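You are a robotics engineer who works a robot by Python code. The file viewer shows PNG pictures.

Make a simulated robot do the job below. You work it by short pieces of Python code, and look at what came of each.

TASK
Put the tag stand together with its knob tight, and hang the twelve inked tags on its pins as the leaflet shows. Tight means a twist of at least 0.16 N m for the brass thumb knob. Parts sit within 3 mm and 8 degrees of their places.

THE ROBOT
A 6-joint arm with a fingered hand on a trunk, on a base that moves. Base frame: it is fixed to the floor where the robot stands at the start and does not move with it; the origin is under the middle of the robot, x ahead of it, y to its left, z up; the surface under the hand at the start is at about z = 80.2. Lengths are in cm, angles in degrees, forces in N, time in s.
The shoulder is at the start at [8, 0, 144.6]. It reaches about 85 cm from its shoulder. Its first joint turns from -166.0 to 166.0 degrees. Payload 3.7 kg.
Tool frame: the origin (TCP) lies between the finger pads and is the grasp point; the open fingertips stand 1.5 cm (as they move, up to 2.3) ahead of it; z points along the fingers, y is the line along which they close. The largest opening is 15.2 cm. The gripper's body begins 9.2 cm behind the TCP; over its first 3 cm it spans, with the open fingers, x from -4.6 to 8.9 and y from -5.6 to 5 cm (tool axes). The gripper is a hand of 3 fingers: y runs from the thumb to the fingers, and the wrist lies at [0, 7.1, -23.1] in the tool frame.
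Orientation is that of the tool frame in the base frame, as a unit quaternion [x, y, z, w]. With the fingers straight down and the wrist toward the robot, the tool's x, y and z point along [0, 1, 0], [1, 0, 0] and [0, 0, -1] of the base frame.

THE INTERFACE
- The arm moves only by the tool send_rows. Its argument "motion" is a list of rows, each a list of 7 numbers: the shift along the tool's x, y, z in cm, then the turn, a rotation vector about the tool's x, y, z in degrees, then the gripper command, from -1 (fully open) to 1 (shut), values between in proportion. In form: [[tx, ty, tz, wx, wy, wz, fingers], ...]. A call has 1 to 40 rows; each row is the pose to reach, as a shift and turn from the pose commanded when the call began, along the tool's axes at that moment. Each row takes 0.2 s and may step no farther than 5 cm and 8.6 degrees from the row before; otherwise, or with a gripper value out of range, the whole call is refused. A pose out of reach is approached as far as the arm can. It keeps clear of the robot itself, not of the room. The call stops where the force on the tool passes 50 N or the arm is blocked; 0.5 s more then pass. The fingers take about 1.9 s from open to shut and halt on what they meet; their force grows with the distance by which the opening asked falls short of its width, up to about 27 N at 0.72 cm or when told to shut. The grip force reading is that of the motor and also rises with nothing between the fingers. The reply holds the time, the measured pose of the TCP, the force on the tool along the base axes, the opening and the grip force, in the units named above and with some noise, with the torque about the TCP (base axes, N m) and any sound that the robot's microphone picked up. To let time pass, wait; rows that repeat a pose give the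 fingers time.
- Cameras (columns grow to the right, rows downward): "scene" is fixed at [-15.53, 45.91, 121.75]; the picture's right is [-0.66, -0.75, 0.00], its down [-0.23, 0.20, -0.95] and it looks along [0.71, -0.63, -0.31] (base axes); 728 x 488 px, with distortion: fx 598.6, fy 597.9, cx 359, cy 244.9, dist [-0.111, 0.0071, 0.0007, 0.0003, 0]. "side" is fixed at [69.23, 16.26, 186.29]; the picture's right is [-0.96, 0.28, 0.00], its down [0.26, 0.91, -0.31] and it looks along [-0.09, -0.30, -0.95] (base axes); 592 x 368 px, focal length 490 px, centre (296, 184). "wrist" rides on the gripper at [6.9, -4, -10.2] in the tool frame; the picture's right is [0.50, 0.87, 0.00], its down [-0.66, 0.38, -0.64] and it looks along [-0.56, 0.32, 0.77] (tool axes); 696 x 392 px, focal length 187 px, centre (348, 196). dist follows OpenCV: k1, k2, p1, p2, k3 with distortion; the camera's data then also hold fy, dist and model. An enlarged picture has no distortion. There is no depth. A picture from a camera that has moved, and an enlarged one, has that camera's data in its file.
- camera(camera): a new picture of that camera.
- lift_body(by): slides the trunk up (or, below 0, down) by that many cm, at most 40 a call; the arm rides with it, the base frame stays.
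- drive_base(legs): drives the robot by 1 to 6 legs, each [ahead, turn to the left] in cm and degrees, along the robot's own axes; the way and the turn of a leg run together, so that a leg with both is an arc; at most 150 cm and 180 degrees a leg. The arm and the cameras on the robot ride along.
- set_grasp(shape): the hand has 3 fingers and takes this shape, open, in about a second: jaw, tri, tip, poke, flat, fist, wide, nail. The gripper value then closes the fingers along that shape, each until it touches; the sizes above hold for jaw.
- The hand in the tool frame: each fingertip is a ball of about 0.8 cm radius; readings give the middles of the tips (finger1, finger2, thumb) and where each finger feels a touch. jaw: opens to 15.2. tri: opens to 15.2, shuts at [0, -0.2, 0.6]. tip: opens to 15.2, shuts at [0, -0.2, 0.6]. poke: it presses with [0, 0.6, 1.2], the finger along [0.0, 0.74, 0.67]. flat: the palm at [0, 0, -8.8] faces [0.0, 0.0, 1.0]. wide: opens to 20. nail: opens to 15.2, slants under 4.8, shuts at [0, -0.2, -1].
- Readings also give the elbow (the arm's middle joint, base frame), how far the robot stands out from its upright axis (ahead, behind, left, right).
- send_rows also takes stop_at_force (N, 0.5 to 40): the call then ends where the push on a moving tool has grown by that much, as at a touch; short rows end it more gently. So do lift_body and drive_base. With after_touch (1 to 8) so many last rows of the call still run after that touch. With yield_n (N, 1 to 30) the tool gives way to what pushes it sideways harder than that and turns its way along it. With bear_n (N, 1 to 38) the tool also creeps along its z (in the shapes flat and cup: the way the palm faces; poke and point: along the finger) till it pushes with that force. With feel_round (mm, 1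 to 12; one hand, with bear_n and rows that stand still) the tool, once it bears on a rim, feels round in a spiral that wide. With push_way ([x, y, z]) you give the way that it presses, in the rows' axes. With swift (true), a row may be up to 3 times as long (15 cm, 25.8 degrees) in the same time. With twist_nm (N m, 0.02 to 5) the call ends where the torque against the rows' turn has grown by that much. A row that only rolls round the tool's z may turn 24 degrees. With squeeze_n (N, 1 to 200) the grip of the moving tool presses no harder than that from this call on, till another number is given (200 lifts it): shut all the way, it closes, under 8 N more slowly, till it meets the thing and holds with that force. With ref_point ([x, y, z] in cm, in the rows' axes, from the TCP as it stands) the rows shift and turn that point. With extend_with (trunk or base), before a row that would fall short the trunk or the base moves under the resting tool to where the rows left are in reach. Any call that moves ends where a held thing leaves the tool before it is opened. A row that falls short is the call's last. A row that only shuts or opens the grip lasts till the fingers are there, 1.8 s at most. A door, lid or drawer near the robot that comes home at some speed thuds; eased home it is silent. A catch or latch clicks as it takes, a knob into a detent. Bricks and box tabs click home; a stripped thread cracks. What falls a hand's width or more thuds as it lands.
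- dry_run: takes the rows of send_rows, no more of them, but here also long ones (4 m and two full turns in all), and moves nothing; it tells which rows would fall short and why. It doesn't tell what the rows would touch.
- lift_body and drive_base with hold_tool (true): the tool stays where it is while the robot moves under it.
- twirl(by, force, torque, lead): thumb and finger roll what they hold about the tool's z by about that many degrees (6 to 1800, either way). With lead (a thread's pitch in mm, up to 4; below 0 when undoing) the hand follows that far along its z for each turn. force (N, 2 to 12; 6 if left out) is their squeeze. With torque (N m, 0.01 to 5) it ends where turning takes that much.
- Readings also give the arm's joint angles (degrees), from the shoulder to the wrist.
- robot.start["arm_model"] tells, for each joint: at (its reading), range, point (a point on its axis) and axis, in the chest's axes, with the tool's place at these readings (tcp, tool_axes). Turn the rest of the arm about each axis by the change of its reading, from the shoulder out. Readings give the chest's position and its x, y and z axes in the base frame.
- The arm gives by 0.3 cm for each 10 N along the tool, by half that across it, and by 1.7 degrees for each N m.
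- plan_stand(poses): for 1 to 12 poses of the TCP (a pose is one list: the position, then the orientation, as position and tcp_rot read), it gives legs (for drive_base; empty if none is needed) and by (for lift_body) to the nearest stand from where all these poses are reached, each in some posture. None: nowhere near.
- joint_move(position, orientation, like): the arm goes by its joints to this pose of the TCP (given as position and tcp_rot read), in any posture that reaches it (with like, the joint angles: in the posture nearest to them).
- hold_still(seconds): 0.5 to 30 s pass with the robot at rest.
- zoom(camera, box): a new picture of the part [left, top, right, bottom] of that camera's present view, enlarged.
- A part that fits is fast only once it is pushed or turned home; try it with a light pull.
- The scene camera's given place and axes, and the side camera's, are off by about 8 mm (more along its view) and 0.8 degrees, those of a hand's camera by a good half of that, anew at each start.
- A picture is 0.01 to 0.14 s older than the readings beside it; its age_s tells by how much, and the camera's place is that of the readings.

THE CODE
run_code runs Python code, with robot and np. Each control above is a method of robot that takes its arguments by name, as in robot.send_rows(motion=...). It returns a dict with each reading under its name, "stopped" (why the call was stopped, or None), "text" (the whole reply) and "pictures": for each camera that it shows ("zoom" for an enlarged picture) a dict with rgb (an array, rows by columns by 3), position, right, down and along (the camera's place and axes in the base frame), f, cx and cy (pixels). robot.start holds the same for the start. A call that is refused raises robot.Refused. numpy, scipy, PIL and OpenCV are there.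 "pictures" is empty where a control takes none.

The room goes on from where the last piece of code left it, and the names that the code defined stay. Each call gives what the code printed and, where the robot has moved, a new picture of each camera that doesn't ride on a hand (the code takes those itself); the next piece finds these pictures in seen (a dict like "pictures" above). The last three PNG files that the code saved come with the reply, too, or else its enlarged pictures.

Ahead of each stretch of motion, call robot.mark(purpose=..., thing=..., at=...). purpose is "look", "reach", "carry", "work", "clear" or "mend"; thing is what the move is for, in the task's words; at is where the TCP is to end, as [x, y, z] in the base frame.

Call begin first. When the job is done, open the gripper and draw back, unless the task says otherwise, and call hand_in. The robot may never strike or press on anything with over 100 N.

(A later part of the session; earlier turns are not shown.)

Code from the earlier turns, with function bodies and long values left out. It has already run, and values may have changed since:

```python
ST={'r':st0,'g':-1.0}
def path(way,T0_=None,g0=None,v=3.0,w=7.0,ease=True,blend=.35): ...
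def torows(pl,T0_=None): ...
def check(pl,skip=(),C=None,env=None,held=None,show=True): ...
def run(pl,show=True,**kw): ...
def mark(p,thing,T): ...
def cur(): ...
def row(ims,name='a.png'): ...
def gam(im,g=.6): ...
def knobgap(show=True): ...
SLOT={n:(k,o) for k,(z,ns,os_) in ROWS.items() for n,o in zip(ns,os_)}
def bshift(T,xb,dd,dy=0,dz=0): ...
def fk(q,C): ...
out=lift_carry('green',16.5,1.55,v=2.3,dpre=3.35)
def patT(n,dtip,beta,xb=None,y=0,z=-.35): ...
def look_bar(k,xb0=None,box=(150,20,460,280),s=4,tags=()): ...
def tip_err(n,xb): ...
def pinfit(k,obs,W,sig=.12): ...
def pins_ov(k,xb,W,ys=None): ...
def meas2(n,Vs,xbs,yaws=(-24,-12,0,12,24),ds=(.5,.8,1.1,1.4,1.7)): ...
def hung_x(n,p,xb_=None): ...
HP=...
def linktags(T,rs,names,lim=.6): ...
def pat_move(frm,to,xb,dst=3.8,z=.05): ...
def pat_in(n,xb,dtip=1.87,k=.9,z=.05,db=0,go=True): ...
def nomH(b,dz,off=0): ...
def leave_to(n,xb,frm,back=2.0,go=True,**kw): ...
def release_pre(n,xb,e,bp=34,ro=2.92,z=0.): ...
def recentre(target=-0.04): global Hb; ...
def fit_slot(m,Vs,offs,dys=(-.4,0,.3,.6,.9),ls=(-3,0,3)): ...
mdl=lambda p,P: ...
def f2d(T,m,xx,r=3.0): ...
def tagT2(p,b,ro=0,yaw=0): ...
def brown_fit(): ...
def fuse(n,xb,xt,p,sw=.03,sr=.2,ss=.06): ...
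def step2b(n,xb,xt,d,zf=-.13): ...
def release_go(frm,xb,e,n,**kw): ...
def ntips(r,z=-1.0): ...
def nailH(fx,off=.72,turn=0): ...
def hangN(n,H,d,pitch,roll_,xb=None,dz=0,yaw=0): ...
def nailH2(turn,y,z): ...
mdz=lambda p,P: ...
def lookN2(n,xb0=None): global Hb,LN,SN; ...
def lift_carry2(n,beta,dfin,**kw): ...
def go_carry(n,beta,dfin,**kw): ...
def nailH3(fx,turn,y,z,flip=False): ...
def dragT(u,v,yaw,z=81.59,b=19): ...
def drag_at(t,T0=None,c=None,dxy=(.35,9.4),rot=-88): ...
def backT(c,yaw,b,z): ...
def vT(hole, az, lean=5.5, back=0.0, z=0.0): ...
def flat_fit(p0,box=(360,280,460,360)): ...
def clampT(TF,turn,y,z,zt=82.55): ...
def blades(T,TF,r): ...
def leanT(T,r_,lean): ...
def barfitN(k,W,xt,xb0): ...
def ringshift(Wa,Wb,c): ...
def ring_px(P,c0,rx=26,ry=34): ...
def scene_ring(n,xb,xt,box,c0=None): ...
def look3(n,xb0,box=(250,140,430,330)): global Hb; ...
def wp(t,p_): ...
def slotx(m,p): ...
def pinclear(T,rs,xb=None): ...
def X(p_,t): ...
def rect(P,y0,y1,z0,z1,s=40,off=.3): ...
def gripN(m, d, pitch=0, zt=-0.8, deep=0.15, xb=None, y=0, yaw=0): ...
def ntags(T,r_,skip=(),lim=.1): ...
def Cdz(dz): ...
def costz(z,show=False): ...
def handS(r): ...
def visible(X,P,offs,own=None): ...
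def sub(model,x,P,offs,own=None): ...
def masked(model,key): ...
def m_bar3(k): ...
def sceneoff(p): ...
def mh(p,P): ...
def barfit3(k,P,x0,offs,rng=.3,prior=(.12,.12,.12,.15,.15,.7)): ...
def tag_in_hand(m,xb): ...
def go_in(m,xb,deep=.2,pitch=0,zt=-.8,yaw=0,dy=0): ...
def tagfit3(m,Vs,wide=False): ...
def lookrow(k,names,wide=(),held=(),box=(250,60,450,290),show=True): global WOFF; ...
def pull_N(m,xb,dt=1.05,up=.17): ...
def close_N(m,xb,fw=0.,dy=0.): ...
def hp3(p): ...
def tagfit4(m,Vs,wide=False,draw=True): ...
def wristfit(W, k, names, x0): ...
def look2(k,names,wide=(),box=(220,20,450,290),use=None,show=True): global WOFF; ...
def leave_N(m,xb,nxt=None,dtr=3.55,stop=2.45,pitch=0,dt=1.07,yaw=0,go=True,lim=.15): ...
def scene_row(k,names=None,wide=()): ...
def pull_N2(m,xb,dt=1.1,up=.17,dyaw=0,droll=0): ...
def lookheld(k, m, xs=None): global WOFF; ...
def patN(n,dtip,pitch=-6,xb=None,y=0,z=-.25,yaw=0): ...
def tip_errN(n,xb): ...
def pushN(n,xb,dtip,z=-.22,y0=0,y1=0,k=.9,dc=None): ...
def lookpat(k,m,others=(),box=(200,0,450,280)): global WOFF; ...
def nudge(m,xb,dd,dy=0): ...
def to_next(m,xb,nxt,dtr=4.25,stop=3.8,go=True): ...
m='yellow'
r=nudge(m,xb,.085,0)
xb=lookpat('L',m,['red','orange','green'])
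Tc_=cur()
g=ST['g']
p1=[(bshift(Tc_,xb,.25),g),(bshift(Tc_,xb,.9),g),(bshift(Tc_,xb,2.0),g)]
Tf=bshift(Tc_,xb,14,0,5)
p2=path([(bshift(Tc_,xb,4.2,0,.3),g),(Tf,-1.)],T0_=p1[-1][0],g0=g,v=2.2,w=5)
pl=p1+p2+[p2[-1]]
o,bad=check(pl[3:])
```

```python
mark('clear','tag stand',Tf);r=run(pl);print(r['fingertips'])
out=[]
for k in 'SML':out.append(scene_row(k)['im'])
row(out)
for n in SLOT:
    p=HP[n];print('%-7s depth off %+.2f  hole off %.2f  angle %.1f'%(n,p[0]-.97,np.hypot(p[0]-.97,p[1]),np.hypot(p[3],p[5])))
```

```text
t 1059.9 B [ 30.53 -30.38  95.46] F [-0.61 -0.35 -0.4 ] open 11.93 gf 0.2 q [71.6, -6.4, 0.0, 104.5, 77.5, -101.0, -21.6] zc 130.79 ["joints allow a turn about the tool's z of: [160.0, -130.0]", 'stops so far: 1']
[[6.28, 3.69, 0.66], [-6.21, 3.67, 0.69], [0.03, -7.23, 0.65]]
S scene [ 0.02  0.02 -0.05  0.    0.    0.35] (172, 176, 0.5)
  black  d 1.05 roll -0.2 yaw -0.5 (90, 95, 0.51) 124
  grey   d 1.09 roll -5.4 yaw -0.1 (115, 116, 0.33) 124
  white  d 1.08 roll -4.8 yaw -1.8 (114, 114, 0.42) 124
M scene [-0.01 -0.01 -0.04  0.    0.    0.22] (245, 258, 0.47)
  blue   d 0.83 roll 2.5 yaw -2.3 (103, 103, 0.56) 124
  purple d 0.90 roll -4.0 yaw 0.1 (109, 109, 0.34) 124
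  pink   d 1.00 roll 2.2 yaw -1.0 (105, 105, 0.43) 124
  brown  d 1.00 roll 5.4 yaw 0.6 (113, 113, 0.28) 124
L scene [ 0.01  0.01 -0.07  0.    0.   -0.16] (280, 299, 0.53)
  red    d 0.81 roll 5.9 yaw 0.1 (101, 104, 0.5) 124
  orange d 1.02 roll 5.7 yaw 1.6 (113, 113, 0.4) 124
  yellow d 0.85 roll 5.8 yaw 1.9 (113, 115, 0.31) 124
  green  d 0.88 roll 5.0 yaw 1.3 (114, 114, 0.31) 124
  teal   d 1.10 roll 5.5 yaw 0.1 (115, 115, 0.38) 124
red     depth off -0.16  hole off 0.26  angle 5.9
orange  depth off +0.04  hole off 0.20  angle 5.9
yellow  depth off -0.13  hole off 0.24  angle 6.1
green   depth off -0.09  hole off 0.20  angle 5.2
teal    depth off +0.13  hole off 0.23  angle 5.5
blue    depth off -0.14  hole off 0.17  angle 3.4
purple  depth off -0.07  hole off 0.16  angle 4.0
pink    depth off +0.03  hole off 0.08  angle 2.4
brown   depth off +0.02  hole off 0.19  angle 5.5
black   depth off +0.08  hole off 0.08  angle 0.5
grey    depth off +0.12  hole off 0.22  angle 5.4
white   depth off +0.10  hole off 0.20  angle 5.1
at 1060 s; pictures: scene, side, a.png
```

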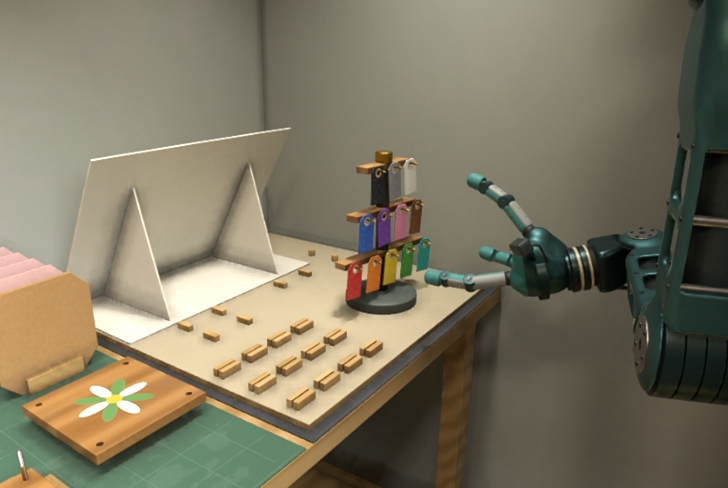

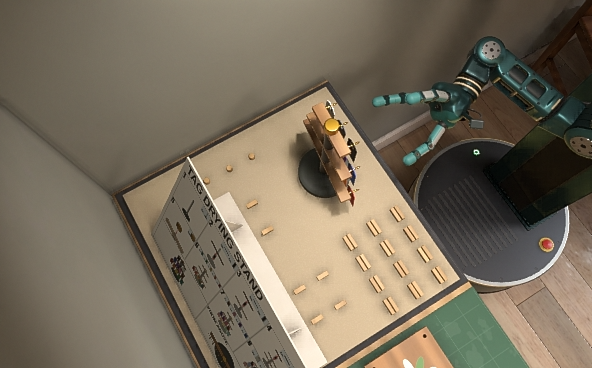

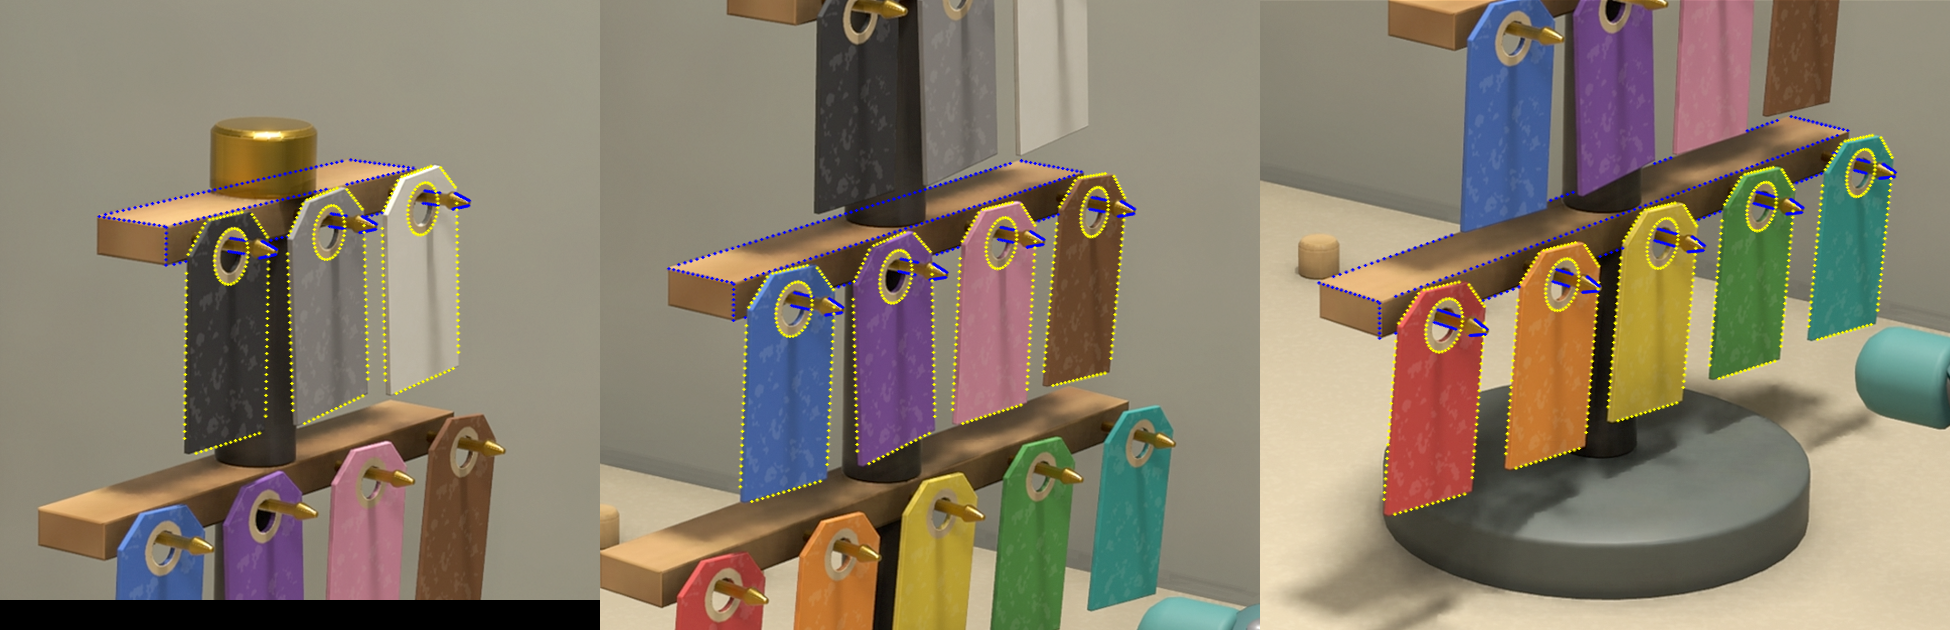

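```python
PB=np.array([46.45,-32.68]);x=knobgap(False)
a=robot.zoom(camera='wrist',box=[200,60,480,330])['pictures']['zoom']['rgb'];b=robot.zoom(camera='scene',box=[320,140,450,325])['pictures']['zoom']['rgb']
row([gam(a,.85),gam(b,.85)])
```

```text
knob top [ 46.43 -32.65 106.19] gap 0.023 bar yaw -4.75 (166, 178, 0.54)
at 1060 s; pictures: a.png
```

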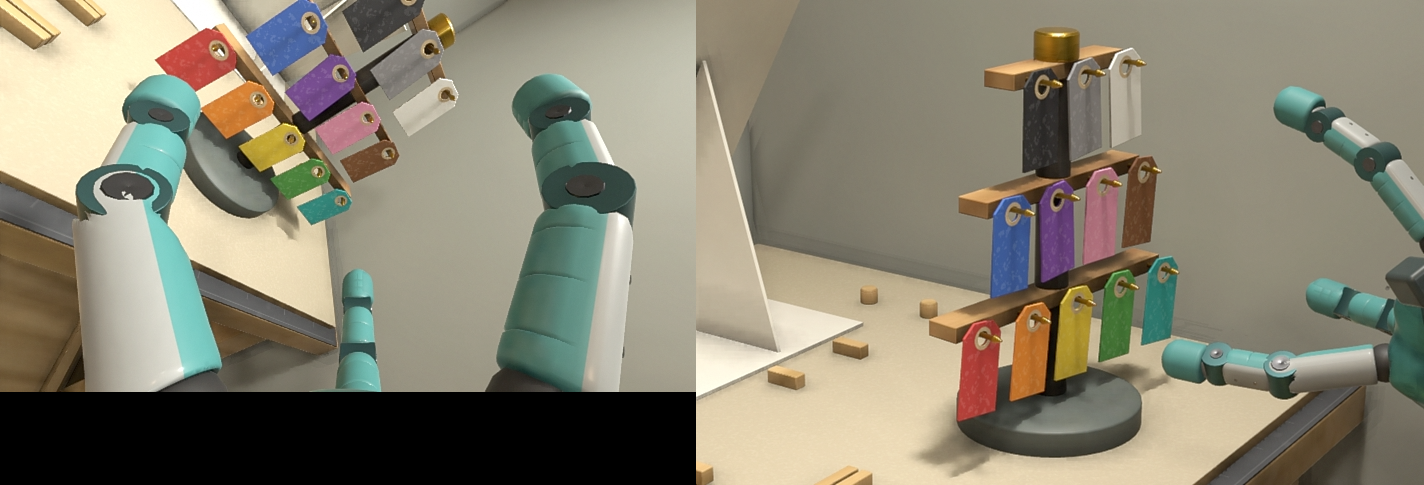

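Request:
hand_in()

```text
Handed in.
```

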